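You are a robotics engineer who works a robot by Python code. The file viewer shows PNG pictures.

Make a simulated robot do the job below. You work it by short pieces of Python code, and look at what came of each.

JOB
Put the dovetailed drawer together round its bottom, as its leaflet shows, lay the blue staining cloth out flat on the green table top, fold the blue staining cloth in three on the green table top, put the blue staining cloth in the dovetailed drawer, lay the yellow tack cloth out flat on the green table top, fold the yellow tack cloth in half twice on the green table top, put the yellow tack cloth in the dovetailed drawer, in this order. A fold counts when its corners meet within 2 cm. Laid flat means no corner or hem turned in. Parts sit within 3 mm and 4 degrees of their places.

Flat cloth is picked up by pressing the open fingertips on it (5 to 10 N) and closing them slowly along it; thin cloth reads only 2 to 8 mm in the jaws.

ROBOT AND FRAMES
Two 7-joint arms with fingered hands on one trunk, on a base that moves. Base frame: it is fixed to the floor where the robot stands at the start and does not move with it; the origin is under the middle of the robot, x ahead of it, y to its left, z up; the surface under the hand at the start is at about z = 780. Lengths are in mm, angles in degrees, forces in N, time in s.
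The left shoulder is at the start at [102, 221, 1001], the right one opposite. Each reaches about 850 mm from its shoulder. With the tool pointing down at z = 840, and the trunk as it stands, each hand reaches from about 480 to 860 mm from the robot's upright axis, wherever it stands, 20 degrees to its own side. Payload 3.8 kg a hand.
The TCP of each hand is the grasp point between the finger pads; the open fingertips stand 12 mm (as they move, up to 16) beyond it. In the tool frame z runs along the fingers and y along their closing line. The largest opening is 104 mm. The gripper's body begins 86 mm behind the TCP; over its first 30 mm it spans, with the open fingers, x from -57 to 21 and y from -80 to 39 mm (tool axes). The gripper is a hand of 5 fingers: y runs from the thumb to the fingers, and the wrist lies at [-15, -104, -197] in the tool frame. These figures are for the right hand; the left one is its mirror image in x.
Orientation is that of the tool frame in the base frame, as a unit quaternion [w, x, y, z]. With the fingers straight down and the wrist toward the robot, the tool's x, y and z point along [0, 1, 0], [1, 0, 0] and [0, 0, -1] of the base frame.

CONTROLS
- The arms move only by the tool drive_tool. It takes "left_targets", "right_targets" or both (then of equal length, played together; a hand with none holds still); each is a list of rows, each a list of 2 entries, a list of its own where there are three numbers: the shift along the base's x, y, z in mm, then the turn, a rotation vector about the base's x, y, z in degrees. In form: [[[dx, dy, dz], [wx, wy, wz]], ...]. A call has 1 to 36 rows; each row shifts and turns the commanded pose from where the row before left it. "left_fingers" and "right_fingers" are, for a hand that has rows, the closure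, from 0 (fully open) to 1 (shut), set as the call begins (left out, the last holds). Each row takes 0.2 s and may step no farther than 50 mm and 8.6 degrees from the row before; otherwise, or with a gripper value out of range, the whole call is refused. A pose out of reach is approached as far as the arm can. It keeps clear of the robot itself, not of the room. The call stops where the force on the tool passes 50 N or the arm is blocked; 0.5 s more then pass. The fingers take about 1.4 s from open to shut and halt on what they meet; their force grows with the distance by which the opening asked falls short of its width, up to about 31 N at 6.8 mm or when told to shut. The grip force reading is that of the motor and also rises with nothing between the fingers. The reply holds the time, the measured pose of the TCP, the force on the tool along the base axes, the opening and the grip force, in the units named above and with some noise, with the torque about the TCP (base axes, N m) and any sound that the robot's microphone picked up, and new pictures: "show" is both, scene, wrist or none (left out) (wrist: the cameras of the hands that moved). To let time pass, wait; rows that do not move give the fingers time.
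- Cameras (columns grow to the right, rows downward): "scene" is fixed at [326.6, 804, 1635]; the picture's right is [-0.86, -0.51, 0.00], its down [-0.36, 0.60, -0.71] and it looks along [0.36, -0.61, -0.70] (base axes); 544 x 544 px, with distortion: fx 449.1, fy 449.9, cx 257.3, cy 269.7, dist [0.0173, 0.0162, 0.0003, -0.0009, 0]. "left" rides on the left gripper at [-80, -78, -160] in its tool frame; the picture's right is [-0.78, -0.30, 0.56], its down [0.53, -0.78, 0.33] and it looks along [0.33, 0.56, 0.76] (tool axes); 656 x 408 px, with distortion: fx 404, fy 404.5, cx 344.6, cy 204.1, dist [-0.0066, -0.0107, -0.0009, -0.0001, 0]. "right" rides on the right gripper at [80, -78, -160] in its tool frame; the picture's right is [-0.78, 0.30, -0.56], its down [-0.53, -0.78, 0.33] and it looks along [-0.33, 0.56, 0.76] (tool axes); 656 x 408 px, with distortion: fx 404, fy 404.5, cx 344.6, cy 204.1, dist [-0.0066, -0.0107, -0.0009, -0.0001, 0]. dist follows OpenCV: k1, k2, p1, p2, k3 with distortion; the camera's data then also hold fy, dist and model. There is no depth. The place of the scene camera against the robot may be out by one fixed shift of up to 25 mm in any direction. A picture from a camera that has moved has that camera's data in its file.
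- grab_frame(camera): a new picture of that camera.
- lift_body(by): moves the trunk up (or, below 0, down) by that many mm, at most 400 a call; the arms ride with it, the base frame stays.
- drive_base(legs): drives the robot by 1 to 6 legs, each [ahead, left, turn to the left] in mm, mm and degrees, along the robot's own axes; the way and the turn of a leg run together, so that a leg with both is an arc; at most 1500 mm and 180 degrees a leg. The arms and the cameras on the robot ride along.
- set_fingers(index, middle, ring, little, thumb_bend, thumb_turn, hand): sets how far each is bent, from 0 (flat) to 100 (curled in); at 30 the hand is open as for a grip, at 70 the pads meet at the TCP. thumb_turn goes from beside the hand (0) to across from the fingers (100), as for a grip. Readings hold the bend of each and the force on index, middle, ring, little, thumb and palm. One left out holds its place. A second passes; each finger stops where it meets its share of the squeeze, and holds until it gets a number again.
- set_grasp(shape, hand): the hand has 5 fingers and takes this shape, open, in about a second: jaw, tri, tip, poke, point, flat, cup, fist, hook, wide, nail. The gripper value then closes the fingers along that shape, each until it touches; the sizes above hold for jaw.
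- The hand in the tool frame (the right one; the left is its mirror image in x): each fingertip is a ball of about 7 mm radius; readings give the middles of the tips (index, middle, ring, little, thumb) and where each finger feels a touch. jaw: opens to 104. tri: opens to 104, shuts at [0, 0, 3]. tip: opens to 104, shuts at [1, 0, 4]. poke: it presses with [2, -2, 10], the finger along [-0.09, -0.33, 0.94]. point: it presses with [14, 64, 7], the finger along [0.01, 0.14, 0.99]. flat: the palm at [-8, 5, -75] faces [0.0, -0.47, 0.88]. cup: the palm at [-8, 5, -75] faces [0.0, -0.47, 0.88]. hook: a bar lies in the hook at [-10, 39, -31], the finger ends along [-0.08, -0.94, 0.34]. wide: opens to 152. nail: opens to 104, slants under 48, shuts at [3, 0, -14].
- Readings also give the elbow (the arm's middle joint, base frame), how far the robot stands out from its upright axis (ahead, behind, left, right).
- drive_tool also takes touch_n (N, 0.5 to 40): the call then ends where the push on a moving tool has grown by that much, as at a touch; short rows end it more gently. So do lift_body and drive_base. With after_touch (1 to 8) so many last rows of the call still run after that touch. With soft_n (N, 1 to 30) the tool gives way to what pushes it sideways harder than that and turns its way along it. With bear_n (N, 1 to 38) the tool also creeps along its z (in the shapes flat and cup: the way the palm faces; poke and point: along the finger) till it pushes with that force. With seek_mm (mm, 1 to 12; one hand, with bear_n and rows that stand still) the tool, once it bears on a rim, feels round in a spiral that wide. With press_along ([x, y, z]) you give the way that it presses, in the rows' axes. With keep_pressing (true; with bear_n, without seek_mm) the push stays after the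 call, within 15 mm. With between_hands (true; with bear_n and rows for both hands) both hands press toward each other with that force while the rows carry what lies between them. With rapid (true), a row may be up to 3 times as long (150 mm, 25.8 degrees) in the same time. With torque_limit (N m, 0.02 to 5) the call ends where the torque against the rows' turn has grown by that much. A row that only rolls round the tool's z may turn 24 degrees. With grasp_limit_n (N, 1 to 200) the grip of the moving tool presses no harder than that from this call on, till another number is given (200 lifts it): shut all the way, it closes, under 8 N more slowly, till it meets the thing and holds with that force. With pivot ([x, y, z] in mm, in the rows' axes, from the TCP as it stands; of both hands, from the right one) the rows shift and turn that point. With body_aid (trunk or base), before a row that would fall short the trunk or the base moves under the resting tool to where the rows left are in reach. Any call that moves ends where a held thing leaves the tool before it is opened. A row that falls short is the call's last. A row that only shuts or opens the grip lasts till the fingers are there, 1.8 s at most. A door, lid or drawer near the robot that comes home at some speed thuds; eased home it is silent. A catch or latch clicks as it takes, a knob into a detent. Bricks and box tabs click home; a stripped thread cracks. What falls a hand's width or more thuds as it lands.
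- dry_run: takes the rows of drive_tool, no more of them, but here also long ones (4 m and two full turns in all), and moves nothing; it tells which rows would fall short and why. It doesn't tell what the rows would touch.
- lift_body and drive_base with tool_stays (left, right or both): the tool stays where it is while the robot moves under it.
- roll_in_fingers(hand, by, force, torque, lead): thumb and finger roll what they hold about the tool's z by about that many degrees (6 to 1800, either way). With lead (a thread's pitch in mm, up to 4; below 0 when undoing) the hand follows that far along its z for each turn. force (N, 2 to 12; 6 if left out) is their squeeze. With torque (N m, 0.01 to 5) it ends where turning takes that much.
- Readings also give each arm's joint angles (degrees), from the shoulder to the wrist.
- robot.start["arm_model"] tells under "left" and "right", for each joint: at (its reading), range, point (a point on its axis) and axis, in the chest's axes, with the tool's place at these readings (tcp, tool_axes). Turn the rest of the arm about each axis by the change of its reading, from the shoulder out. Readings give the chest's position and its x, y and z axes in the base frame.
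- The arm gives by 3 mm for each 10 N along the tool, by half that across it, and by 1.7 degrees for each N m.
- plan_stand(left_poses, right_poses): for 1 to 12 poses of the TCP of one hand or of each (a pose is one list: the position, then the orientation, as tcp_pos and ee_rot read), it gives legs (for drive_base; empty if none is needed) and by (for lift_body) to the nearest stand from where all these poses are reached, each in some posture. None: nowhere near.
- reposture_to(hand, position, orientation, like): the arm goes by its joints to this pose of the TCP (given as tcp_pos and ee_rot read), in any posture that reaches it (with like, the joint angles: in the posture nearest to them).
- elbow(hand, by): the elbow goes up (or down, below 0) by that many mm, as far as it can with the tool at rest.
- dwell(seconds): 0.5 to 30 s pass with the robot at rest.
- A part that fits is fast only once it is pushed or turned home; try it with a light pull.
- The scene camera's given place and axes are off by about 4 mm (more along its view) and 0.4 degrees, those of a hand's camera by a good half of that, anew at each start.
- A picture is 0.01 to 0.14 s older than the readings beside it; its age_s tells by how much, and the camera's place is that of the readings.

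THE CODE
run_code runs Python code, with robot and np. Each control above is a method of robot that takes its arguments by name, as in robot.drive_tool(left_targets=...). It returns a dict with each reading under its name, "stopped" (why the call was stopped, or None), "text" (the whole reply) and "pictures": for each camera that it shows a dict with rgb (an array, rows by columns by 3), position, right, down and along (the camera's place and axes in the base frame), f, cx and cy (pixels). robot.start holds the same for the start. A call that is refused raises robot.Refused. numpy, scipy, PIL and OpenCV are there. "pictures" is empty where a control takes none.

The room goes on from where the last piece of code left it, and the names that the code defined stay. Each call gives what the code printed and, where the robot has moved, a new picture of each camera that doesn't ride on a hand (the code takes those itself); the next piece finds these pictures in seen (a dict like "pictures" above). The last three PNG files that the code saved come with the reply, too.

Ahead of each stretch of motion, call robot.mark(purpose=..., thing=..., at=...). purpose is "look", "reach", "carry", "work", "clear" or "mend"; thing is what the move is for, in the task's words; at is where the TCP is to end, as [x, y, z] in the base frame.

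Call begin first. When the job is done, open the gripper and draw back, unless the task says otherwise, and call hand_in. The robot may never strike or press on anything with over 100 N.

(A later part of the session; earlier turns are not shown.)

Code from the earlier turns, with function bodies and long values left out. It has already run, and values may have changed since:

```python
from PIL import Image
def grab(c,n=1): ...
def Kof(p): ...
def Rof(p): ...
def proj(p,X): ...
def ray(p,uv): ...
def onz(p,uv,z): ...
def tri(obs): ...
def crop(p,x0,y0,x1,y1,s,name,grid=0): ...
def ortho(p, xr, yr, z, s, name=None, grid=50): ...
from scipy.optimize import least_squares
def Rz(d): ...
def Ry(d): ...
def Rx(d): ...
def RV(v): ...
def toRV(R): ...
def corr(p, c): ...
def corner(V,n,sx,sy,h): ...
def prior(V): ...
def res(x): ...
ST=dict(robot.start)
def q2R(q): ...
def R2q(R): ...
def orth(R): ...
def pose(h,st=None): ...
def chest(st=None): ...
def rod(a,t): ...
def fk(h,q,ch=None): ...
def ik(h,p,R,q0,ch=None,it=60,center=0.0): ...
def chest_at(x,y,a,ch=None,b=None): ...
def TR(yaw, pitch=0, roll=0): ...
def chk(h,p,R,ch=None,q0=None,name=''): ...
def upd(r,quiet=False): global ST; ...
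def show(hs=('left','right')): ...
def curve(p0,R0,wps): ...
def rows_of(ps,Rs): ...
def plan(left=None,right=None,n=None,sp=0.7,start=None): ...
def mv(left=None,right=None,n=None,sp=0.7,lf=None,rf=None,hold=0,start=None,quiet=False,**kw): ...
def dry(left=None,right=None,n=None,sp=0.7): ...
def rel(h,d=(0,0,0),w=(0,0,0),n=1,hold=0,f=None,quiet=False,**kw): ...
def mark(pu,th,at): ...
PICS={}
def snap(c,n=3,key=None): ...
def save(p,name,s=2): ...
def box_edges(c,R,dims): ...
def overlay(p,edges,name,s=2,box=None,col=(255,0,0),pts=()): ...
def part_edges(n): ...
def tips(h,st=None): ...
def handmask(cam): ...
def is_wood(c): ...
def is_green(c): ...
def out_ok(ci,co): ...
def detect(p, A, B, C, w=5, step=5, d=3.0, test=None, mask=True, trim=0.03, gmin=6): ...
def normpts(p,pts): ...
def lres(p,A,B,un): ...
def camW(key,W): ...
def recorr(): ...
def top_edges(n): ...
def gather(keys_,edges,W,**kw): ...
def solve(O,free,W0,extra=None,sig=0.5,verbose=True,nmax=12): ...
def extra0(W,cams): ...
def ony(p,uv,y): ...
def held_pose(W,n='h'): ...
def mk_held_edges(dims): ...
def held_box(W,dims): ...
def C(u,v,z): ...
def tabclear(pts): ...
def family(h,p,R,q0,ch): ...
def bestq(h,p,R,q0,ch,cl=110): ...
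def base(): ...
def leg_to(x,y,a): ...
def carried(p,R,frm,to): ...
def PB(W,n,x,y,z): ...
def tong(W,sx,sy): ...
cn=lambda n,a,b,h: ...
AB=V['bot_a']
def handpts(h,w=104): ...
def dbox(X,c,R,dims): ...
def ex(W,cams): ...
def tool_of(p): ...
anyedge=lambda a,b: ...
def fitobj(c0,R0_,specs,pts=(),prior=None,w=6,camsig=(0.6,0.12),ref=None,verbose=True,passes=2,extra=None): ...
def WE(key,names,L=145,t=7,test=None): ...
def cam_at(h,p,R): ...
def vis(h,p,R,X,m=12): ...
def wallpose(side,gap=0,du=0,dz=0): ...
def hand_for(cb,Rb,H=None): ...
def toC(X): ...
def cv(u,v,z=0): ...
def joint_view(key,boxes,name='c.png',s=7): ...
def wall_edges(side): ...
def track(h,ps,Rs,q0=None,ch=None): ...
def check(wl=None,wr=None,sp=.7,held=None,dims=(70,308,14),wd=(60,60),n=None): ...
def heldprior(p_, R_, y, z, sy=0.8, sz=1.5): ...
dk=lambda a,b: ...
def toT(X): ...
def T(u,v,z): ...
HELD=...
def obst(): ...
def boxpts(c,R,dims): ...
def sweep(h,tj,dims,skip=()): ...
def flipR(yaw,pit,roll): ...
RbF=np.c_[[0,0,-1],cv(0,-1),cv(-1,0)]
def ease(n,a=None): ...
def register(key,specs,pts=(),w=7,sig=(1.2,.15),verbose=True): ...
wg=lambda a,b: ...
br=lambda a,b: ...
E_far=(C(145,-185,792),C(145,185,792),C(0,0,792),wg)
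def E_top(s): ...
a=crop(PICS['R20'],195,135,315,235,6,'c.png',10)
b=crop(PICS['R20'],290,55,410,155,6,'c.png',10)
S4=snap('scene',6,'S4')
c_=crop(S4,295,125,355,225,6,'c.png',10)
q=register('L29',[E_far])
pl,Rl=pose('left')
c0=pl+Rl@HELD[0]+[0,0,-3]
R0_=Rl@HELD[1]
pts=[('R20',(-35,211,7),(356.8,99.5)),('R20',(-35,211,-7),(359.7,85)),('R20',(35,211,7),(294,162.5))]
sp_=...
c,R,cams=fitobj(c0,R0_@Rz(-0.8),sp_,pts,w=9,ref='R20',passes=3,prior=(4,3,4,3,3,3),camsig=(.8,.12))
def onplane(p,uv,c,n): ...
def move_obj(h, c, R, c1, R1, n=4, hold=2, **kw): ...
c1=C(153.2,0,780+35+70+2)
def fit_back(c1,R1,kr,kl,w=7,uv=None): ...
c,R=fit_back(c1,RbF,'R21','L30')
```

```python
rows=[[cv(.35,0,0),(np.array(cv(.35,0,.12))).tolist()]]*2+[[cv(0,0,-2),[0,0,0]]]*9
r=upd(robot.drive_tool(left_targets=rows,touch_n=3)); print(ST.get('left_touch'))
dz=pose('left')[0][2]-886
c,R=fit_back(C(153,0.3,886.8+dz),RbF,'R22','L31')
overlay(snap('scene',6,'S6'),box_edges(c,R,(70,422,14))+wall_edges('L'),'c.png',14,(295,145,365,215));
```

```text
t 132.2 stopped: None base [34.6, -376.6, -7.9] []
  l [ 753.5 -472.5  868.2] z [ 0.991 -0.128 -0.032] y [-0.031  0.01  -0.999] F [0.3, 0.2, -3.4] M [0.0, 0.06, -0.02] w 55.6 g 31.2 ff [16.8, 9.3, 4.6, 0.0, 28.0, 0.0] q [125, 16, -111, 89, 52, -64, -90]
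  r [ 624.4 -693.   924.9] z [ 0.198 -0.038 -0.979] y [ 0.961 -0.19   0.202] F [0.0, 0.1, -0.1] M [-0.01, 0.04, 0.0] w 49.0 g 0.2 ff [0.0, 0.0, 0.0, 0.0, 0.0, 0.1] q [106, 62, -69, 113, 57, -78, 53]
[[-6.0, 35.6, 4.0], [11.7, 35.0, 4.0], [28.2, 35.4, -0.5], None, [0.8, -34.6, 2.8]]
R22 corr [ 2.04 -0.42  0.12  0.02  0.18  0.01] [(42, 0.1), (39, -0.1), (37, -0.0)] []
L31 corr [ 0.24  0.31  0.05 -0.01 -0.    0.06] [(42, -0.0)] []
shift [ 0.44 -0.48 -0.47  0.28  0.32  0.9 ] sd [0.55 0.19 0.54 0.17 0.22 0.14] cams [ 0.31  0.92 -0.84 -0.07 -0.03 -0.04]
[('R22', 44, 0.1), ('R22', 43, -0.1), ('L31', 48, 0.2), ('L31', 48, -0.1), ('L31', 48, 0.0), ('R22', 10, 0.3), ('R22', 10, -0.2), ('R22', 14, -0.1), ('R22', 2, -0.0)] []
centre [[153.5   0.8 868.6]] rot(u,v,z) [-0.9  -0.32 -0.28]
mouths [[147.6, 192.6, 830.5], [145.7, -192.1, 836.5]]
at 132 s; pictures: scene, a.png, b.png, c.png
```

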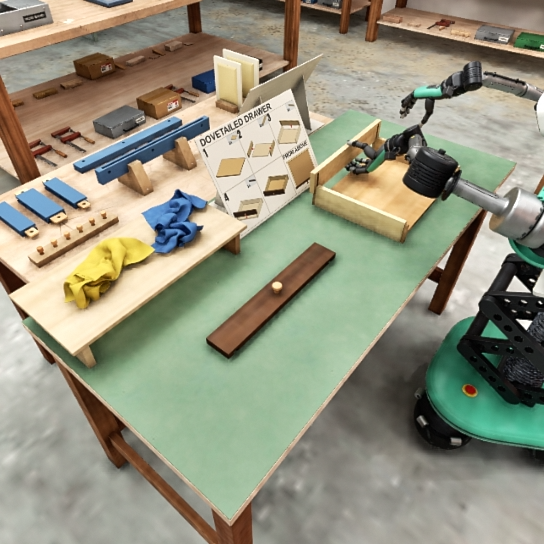

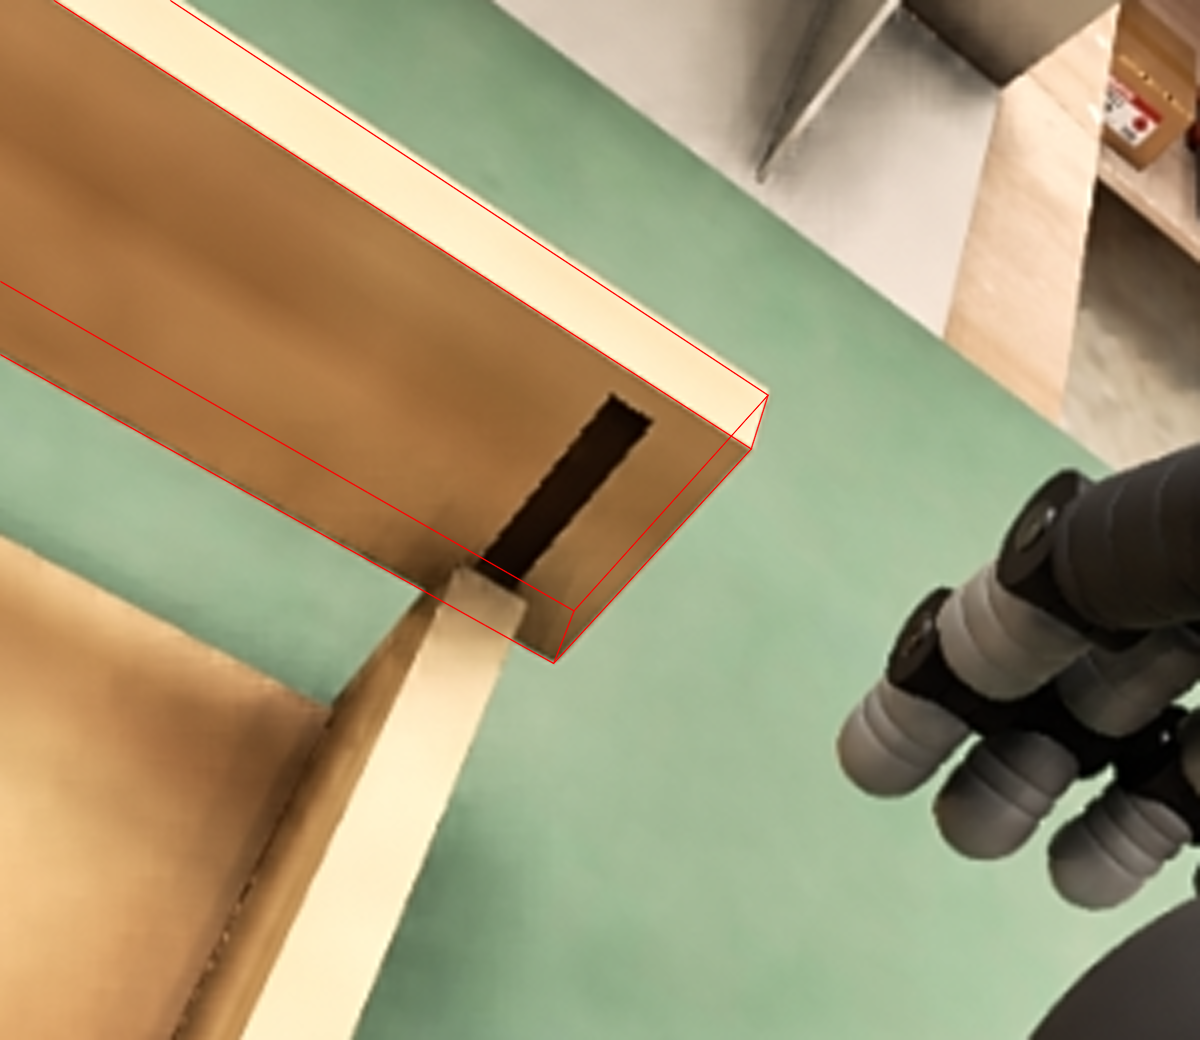

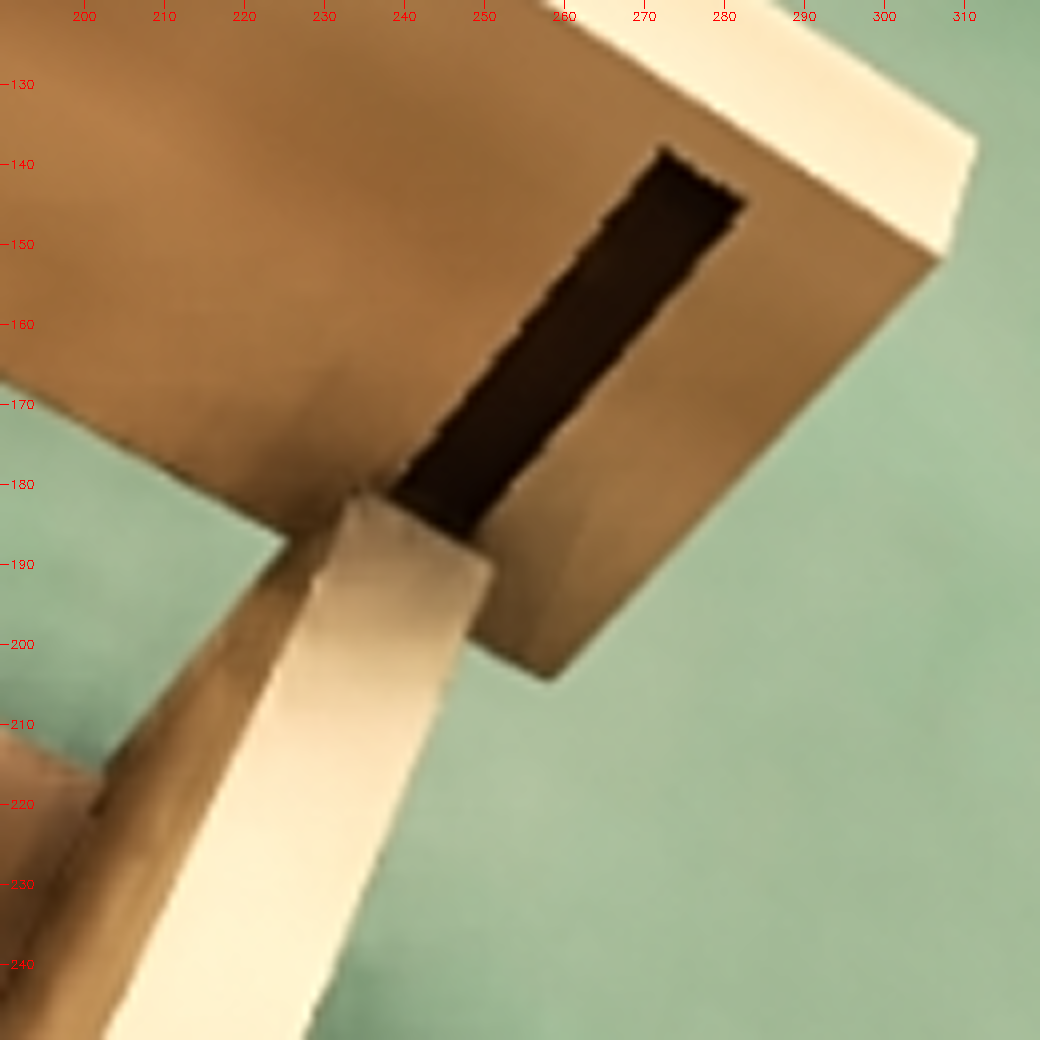

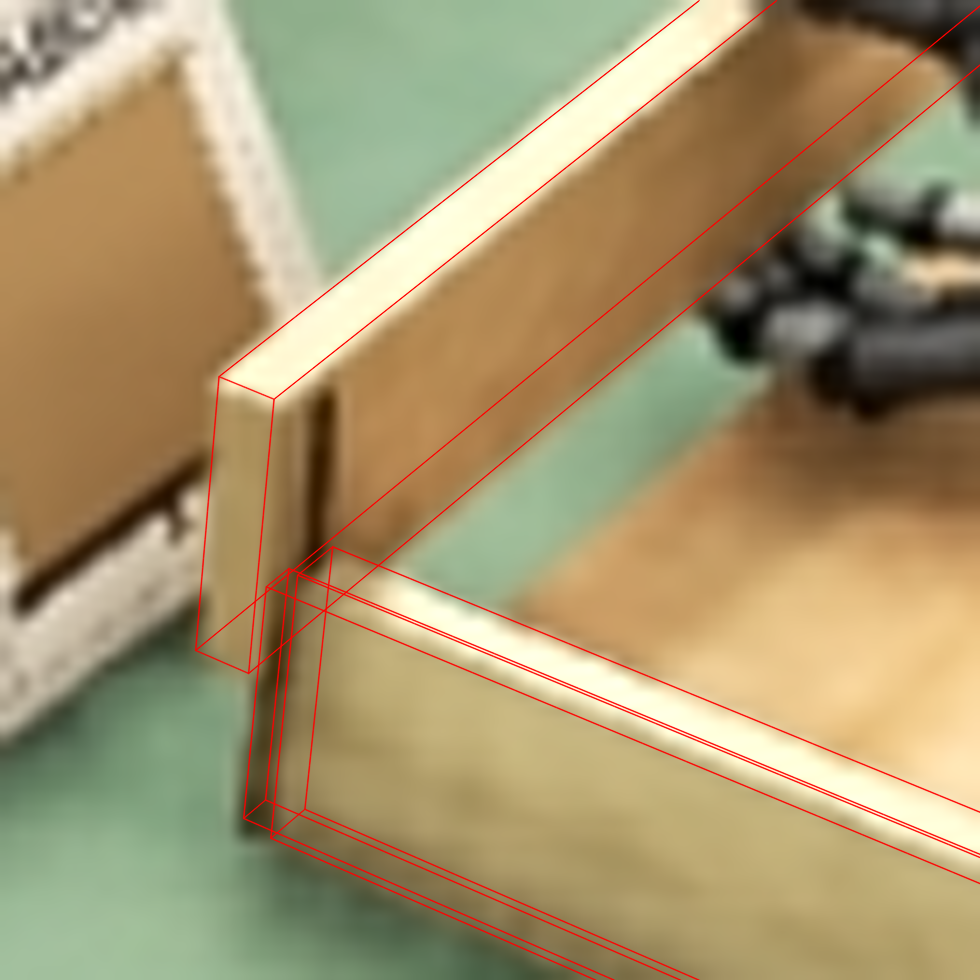

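```python
rows=[[cv(0,0,-2),(np.array(cv(.15,0,0))).tolist()]]*3+[[cv(0,0,-2),[0,0,0]]]*3
r=upd(robot.drive_tool(left_targets=rows,touch_n=3)); dz=pose('left')[0][2]-868.2
ztop=868.6+dz+35; print(ztop)
Rt=TR(AB)@RV([0,0,-5]); gt=C(153.2+2,-58,ztop-14)
wr=[(C(135,-190,ztop+45),RV(cv(0,-4))@Rt),(C(152,-80,ztop+38),Rt),(gt+[0,0,22],Rt)]
tj=check(None,wr,.5,wd=(70,49)); r=dry(right=wr+[(gt,Rt)])
if 'every row' in r['text']:
    mark('reach','drawer back',gt)
    mv(right=wr,sp=.5,hold=1)
    c=C(153.2,0.6,ztop-35); overlay(snap('right',4,'R23'),box_edges(c,RbF,(70,422,14))+wall_edges('L'),'a.png',pts=tips('right'))
```

```text
t 134.3 stopped: stopped in row 6 (left hand): the force on the tool changed by as much as was asked; the commanded pose now lies on the row's line, as far along as the tool got base [34.6, -376.6, -7.9] []
  l [ 753.4 -471.2  856.4] z [ 0.991 -0.127 -0.035] y [-0.033  0.02  -0.999] F [-1.0, 0.0, -1.5] M [-0.05, 0.06, -0.02] w 55.5 g 30.9 ff [17.3, 12.3, 4.5, 0.1, 29.7, 0.0] q [124, 15, -112, 88, 51, -64, -90]
  r [ 624.3 -692.9  924.9] z [ 0.198 -0.038 -0.979] y [ 0.961 -0.19   0.202] F [0.2, 0.9, 0.8] M [-0.04, 0.02, 0.01] w 49.0 g 0.1 ff [0.1, 0.1, 0.0, 0.0, 0.1, 0.0] q [106, 62, -69, 113, 57, -78, 53]
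891.8
right rows 13 maxerr 0 min margin 31 elbow clear 215 end q [111.  19. -75.  67.  61. -77.  42.] [ 381. -719. 1012.]
hand-hand [166, 166, 168, 171, 165, 158, 148, 131, 110, 92, 80, 70, 61, 58]
10 rows; every row is in reach
right fingertips at the last pose, as now bent (base frame): [[783.0, -527.0, 874.0], [782.0, -544.0, 874.0], [782.0, -561.0, 877.0], [783.0, -575.0, 890.0], [717.0, -530.0, 875.0]]
t 137.2 stopped: None base [34.6, -376.6, -7.9] []
  r [ 751.3 -529.5  900.9] z [-0.002 -0.004 -1.   ] y [ 0.999 -0.051 -0.001] F [0.0, 0.6, 0.5] M [0.0, -0.01, 0.01] w 49.0 g 0.0 ff [0.0, 0.0, 0.0, 0.0, 0.0, 0.0] q [112, 19, -75, 67, 61, -78, 42]
at 137 s; pictures: scene, a.png
```

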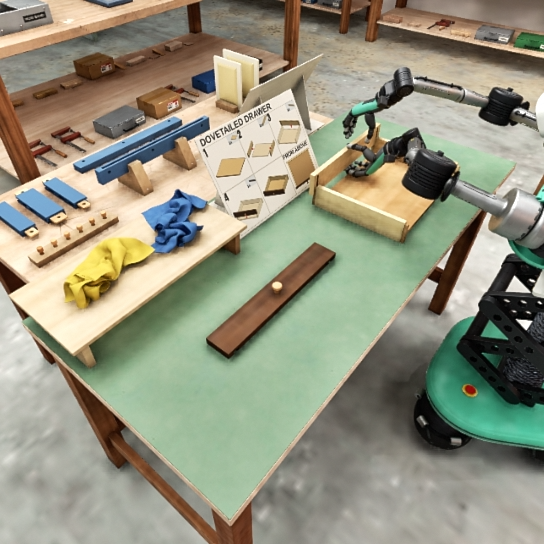

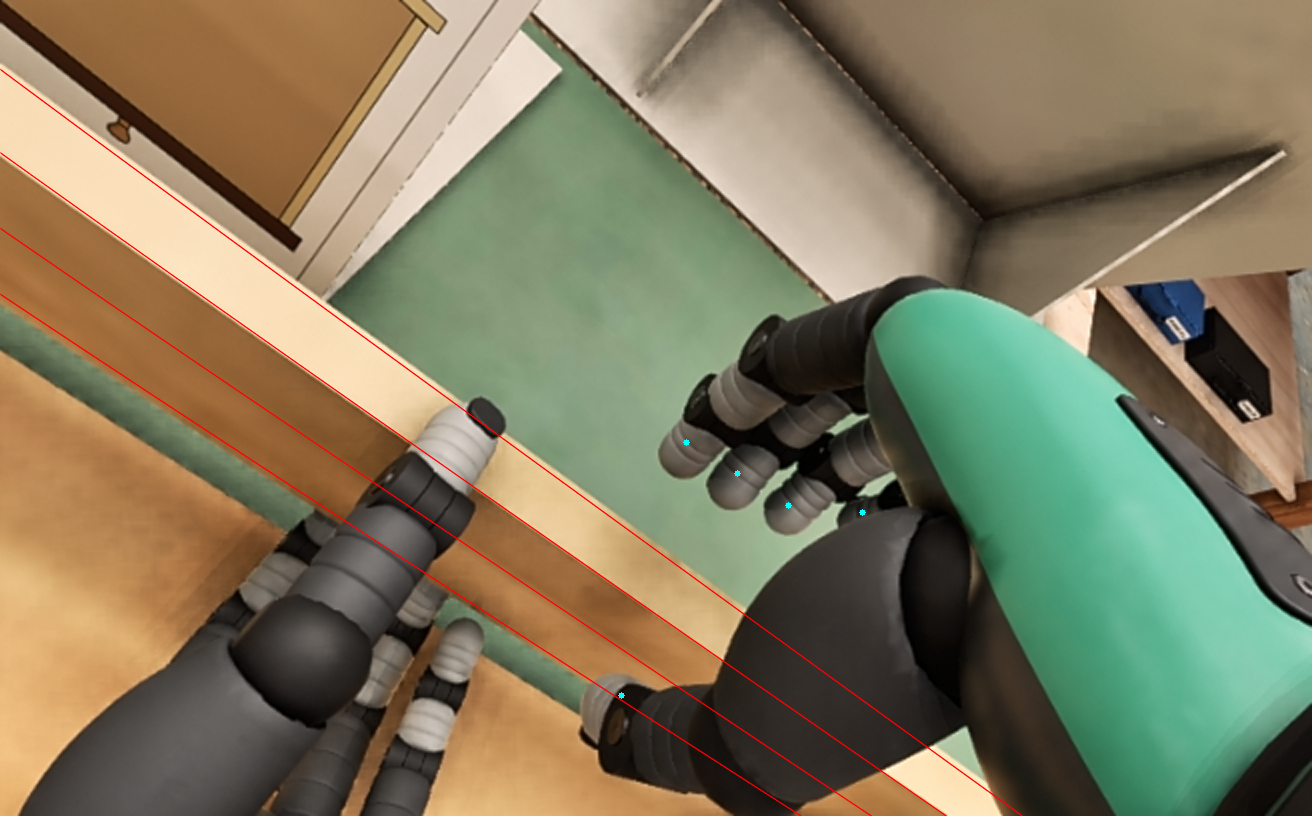

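```python
mv(right=[(gt,Rt)],n=3)
r=rel('right',n=1,hold=1,f=1.0,grasp_limit_n=16); print(ST.get('right_touch')); show(['left'])
if ST['right_finger_force']>10:
    pl,Rl=pose('left'); mark('clear','drawer back',C(60,120,960))
    r=rel('left',(0,0,0.8),n=1,f=0.25); print(ST['left_fingertips'],ST.get('left_touch'))
    r=rel('left',cv(-30,0,1.5),n=5,touch_n=5); show(['right'])
    overlay(snap('right',4,'R24'),box_edges(c,RbF,(70,422,14))+wall_edges('L'),'a.png')
```

```text
t 138.2 stopped: None base [34.6, -376.6, -7.9] []
  r [ 748.2 -532.7  876.6] z [-0.004  0.002 -1.   ] y [ 0.999 -0.051 -0.004] F [0.0, -0.3, -0.4] M [-0.01, -0.01, -0.01] w 49.0 g 0.0 ff [0.0, 0.1, 0.1, 0.0, 0.0, 0.0] q [109, 20, -75, 69, 60, -76, 43]
t 140.3 stopped: None base [34.6, -376.6, -7.9] []
  r [ 749.5 -532.8  876.9] z [-0.003  0.003 -1.   ] y [ 0.999 -0.045 -0.003] F [3.1, -0.8, -0.1] M [-0.03, 0.0, 0.09] w 10.7 g 16.0 ff [9.4, 4.0, 2.4, 1.5, 14.7, 0.0] q [109, 20, -75, 69, 60, -76, 42]
[[7.0, 9.9, 4.4], [-9.8, 7.9, 3.8], [-27.5, 5.8, -0.4], [-41.9, 5.2, -11.9], [0.4, -7.4, 3.4]]
t 140.3 stopped: None base [34.6, -376.6, -7.9] []
  l [ 753.1 -471.2  856.5] z [ 0.991 -0.129 -0.033] y [-0.031  0.02  -0.999] F [-2.5, -0.1, -1.4] M [0.01, -0.01, -0.03] w 55.5 g 31.0 ff [17.6, 11.8, 4.6, 0.1, 29.8, 0.0] q [124, 15, -112, 89, 51, -64, -90]
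t 141.8 stopped: None base [34.6, -376.6, -7.9] []
  l [ 755.4 -471.   861. ] z [ 0.991 -0.127 -0.031] y [-0.029  0.016 -0.999] F [2.7, -0.4, 5.9] M [-0.12, 0.09, 0.07] w 79.7 g 0.0 ff [1.0, 7.4, 0.1, 0.0, 0.1, 0.0] q [124, 15, -111, 88, 51, -64, -90]
[[-5.8, 48.0, 4.3], [11.3, 50.1, 3.9], [28.6, 47.0, 0.6], [42.8, 46.1, -14.0], [-0.6, -46.7, 3.5]] [[-6.4, 42.4, 4.0], [11.3, 70.0, -38.3], None, None, None]
t 143.4 stopped: None base [34.6, -376.6, -7.9] []
  l [ 724.5 -467.4  861.2] z [ 0.991 -0.127 -0.032] y [-0.03   0.017 -0.999] F [1.2, 1.2, 4.5] M [-0.03, 0.08, 0.0] w 79.7 g 0.1 ff [0.0, 5.2, 0.1, 0.0, 0.1, 0.0] q [125, 17, -111, 96, 50, -68, -87]
t 143.4 stopped: None base [34.6, -376.6, -7.9] []
  r [ 749.5 -531.5  876.3] z [-0.004  0.004 -1.   ] y [ 0.999 -0.045 -0.004] F [0.0, 0.0, 0.4] M [-0.02, -0.02, 0.07] w 9.6 g 16.1 ff [8.2, 3.9, 1.3, 1.5, 15.3, 0.0] q [109, 20, -75, 69, 60, -76, 43]
at 143 s; pictures: scene, a.png
```

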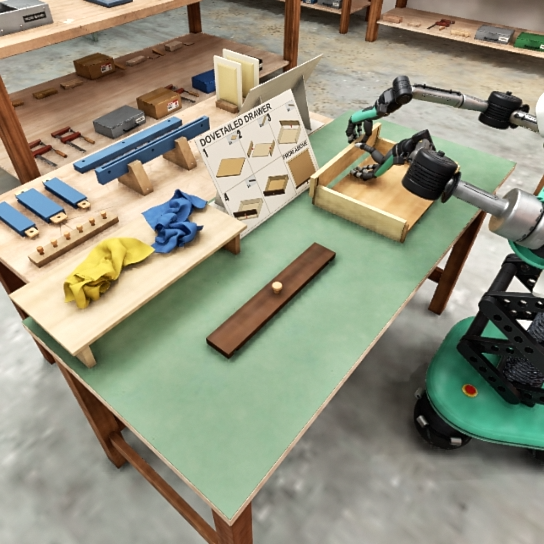

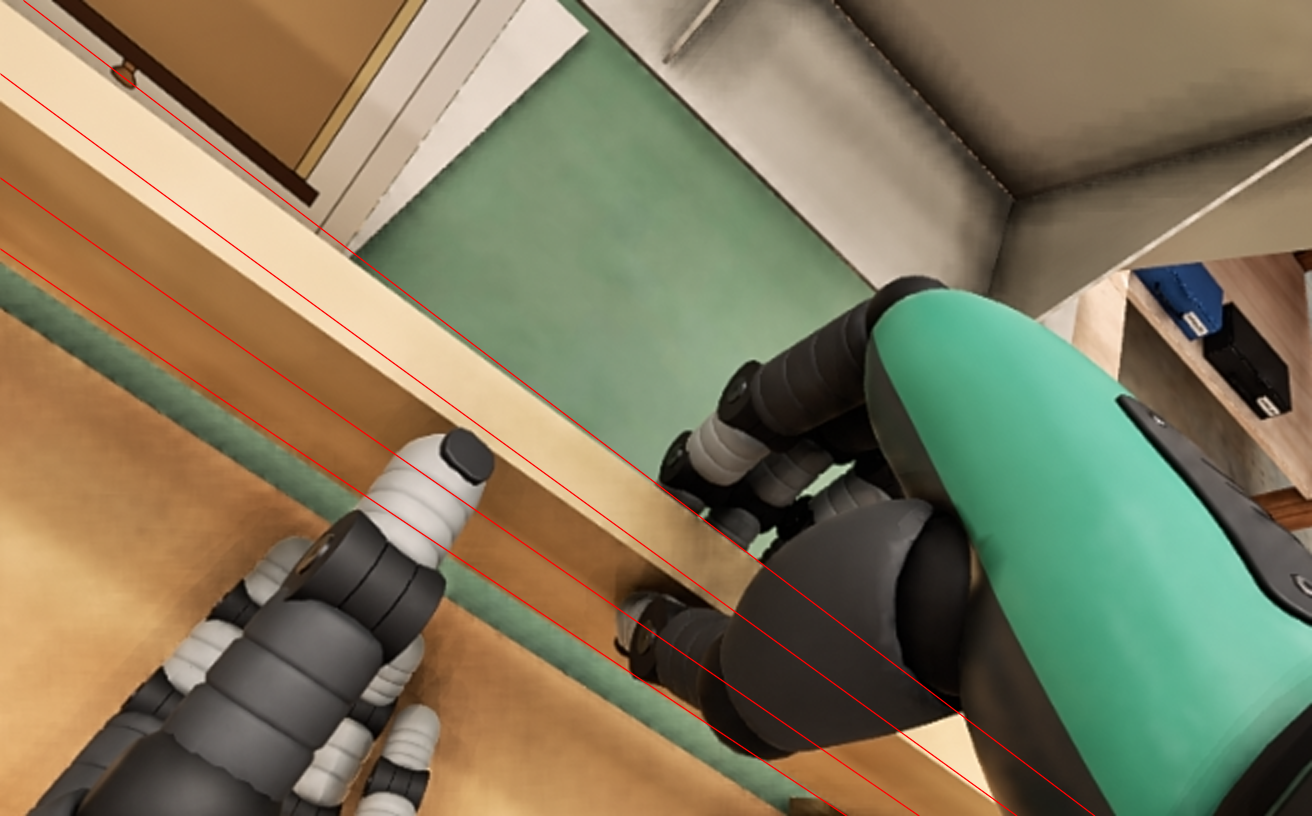

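```python
mark('work','drawer back',pose('right')[0]-[0,0,42])
n=12
lrows=[[cv(-2,2,4),[0,0,0]]]*n
rrows=[[[0,0,-4],[0,0,0]]]*7+[[[0,0,-3.2],[0,0,0]]]*5
r=upd(robot.drive_tool(left_targets=lrows,right_targets=rrows,touch_n=8)); print(ST.get('right_touch'))
c=C(153,0.6,815); overlay(snap('right',4,'R25'),box_edges(c,RbF,(70,422,14)),'a.png')
overlay(snap('scene',6,'S7'),box_edges(c,RbF,(70,422,14))+wall_edges('L'),'c.png',8,(295,105,475,245)); save(snap('left',4,'L32'),'b.png')
```

```text
t 146.3 stopped: None base [34.6, -376.6, -7.9] []
  l [ 703.3 -439.6  907.9] z [ 0.991 -0.129 -0.033] y [-0.031  0.02  -0.999] F [-0.5, 0.3, -0.5] M [0.02, 0.0, -0.01] w 77.7 g 0.2 ff [0.0, 0.0, 0.0, 0.0, 0.0, 0.0] q [130, 24, -109, 104, 54, -71, -88]
  r [ 749.5 -533.1  835.8] z [ 0.003  0.003 -1.   ] y [ 0.999 -0.048  0.003] F [-0.4, 0.9, 3.4] M [-0.03, 0.0, 0.06] w 9.7 g 16.3 ff [9.0, 4.0, 0.8, 1.2, 16.1, 0.0] q [104, 21, -76, 70, 56, -72, 44]
[[7.1, 9.5, 3.9], [-9.7, 6.5, 3.9], [-26.9, 5.8, 0.1], [-42.5, 4.2, -11.2], [-0.2, -8.4, 3.7]]
at 146 s; pictures: scene, a.png, c.png, b.png
```

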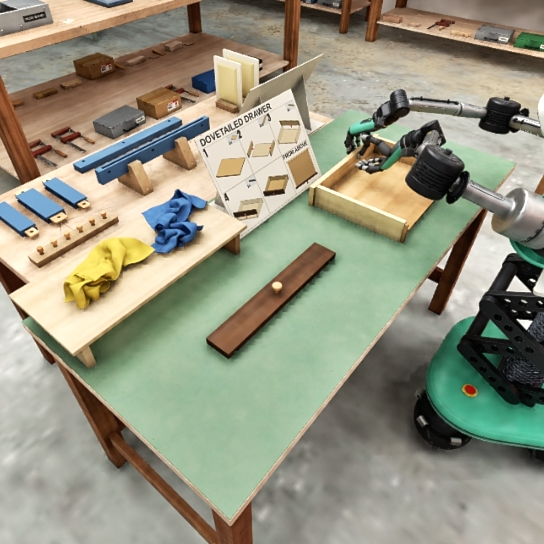

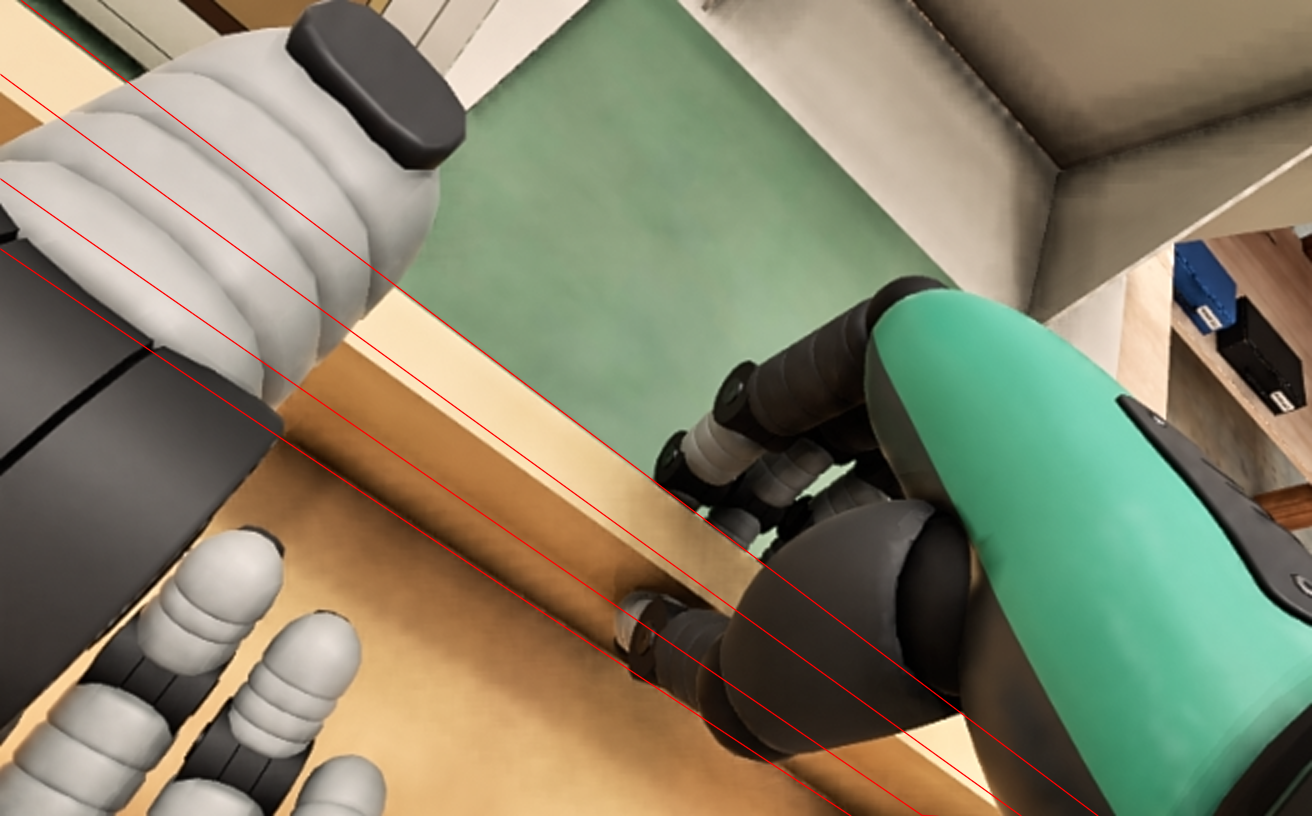

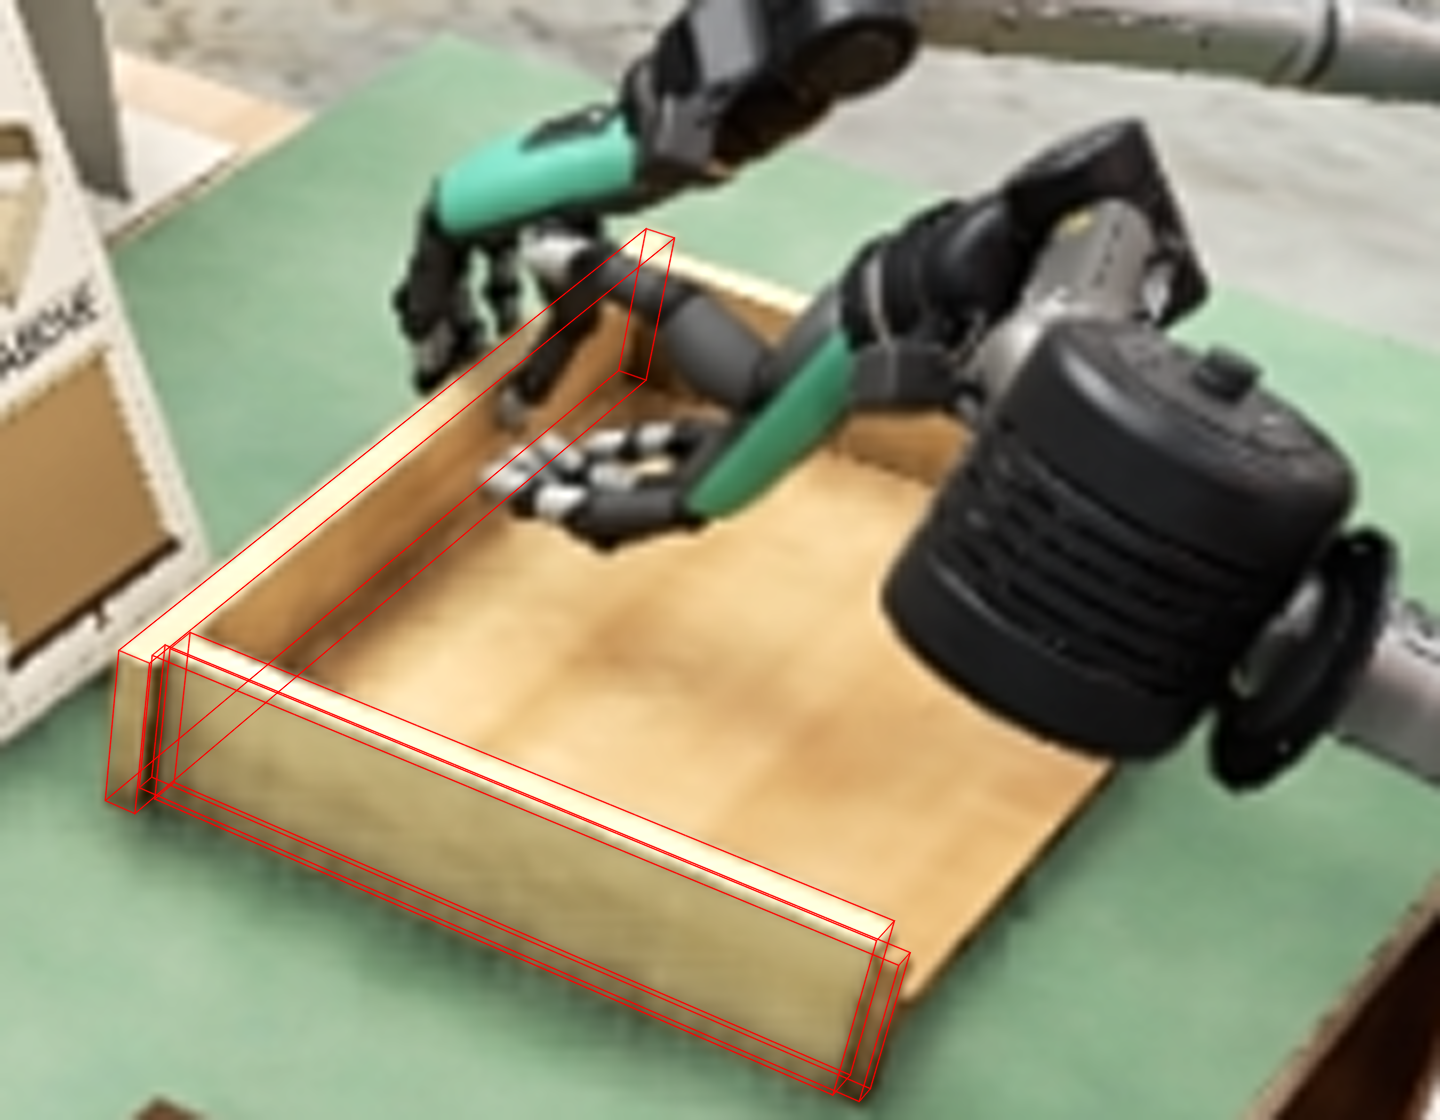

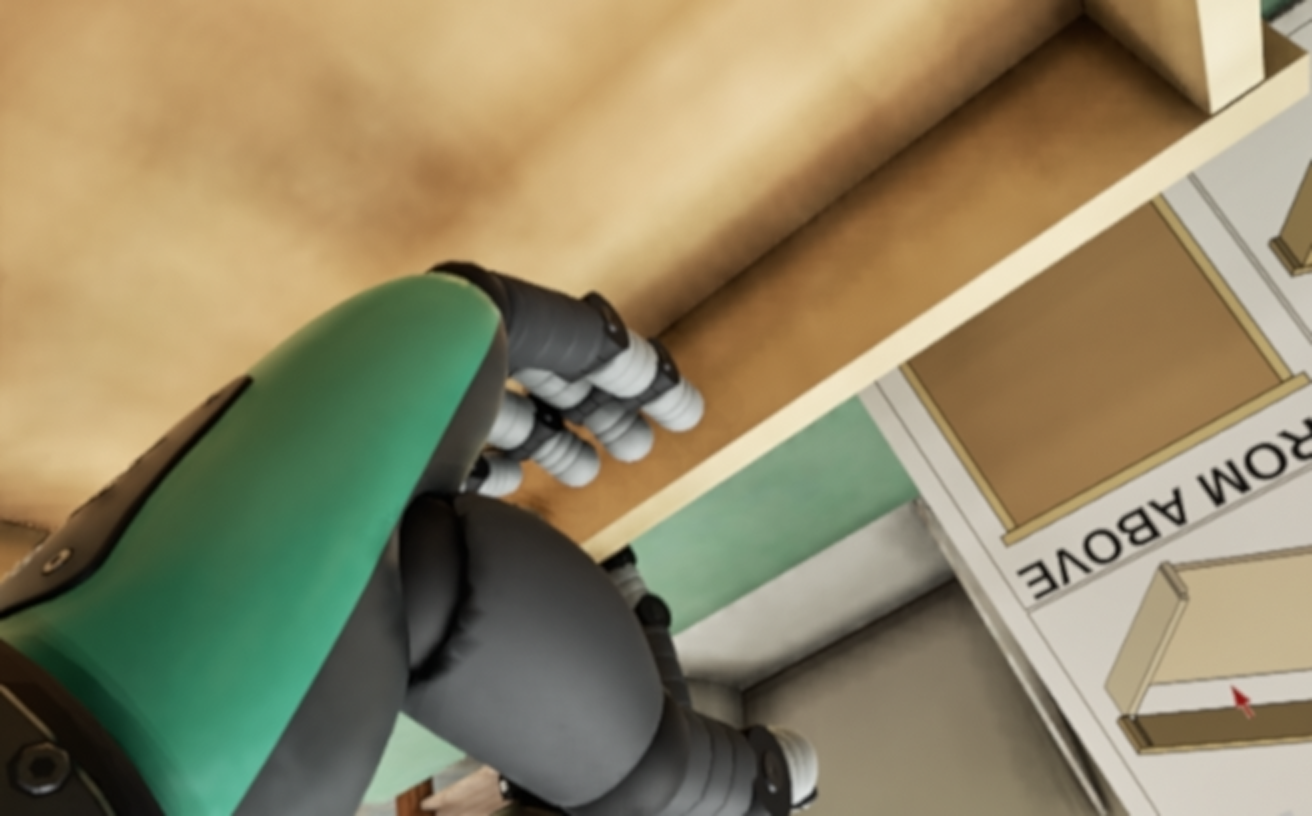

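```python
r=rel('right',n=6,bear_n=13,press_along=[0,0,-1]); print(ST.get('right_touch'))
crop(snap('left',4,'L33'),520,0,656,110,7,'b.png',10)
crop(snap('scene',6,'S8'),345,115,415,175,14,'c.png',10);
```

```text
t 147.7 stopped: None base [34.6, -376.6, -7.9] []
  r [ 748.1 -531.9  833.9] z [ 0.007  0.007 -1.   ] y [ 0.999 -0.045  0.007] F [-1.0, 1.6, 11.6] M [-0.02, 0.03, 0.09] w 10.4 g 16.4 ff [9.8, 4.0, 0.7, 1.9, 17.0, 0.1] q [104, 22, -76, 71, 56, -72, 44]
[[5.8, 7.6, 4.5], [-11.3, 6.9, 3.9], [-26.8, 4.6, -0.4], [-41.9, 3.8, -11.9], [-1.7, -8.4, 3.1]]
at 148 s; pictures: scene, b.png, c.png
```

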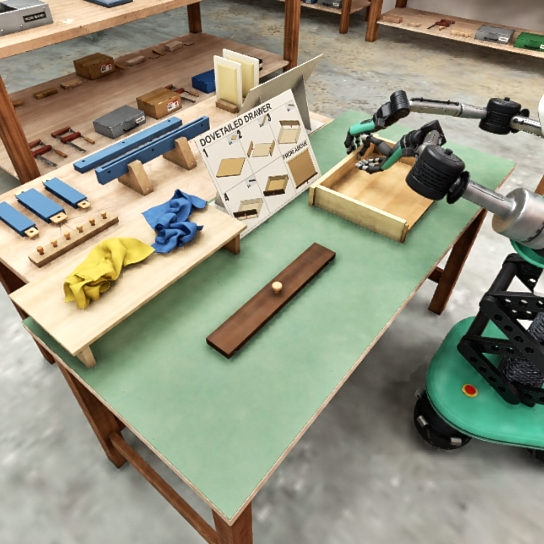

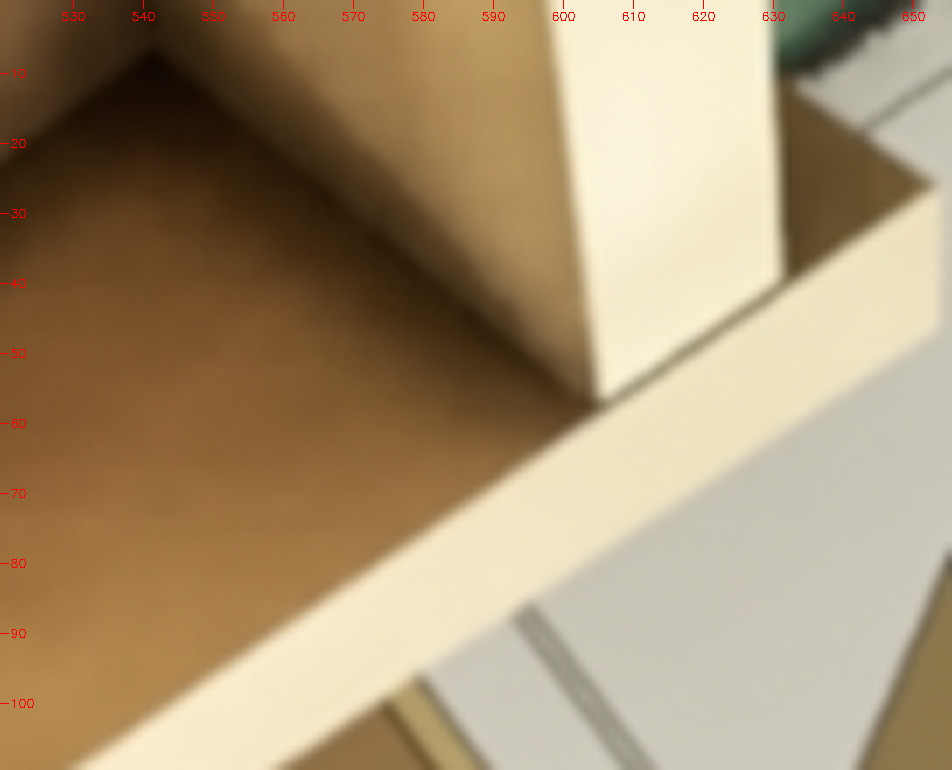

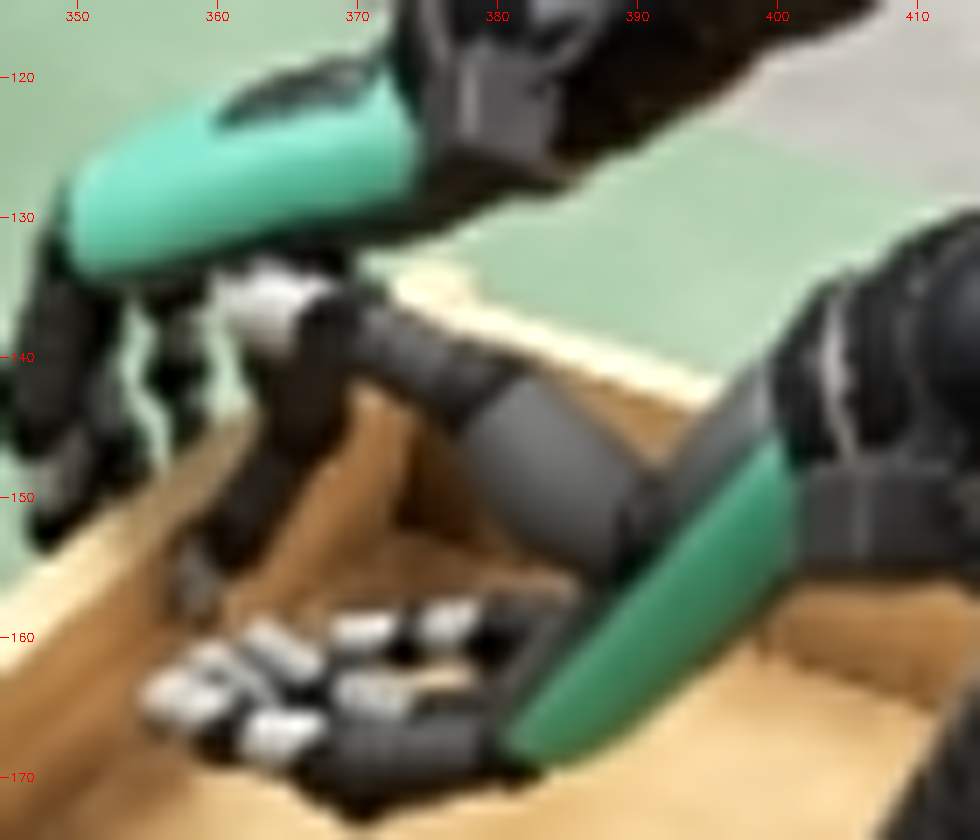

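```python
r=rel('right',(0,0,8),n=4,hold=2); print(ST.get('right_touch'))
crop(snap('left',4,'L34'),520,0,656,110,7,'b.png',10);
```

```text
t 149.0 stopped: None base [34.6, -376.6, -7.9] []
  r [ 747.1 -531.9  834.3] z [ 0.     0.006 -1.   ] y [ 0.999 -0.042 -0.   ] F [0.7, 2.9, 0.3] M [0.0, 0.04, 0.09] w 9.7 g 16.1 ff [9.6, 4.0, 0.9, 2.0, 15.0, 0.0] q [104, 22, -76, 71, 56, -72, 44]
[[6.4, 8.8, 4.2], [-11.3, 6.9, 3.5], [-26.9, 5.6, 0.4], [-42.2, 3.8, -12.3], [-0.8, -7.6, 2.9]]
at 149 s; pictures: scene, b.png
```

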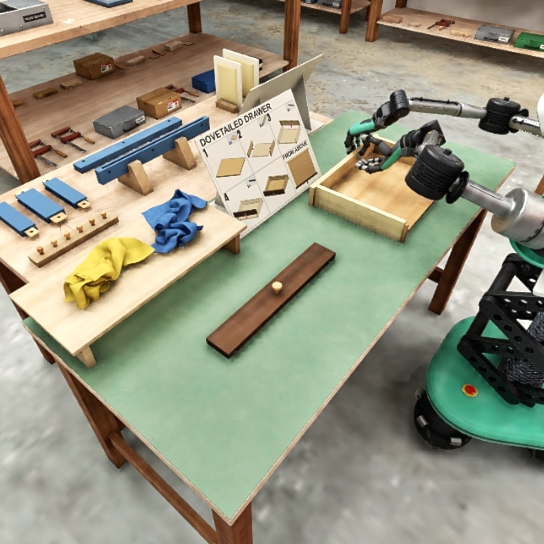

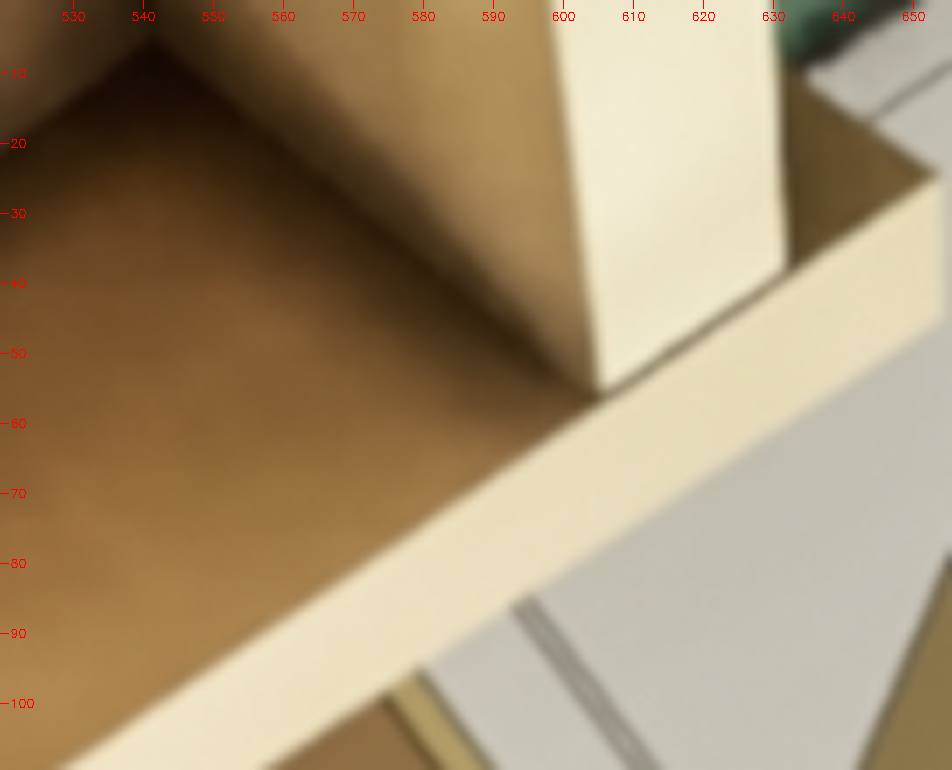

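```python
r=rel('right',(0,0,4.5),n=3,hold=2); print(ST.get('right_touch'))
crop(snap('left',4,'L35'),520,0,656,110,7,'b.png',10); crop(snap('scene',6,'S9'),345,115,415,175,14,'c.png',10);
```

```text
t 150.2 stopped: None base [34.6, -376.6, -7.9] []
  r [ 748.2 -533.5  837.2] z [-0.003  0.006 -1.   ] y [ 0.999 -0.045 -0.003] F [1.0, 1.8, 0.0] M [0.01, -0.02, 0.05] w 10.3 g 16.0 ff [9.0, 3.7, 0.8, 2.0, 15.7, 0.0] q [104, 21, -76, 70, 56, -73, 44]
[[6.3, 7.5, 4.2], [-9.5, 7.3, 4.6], [-27.1, 6.4, -0.3], [-41.7, 3.9, -13.2], [-0.9, -7.8, 3.6]]
at 150 s; pictures: scene, b.png, c.png
```

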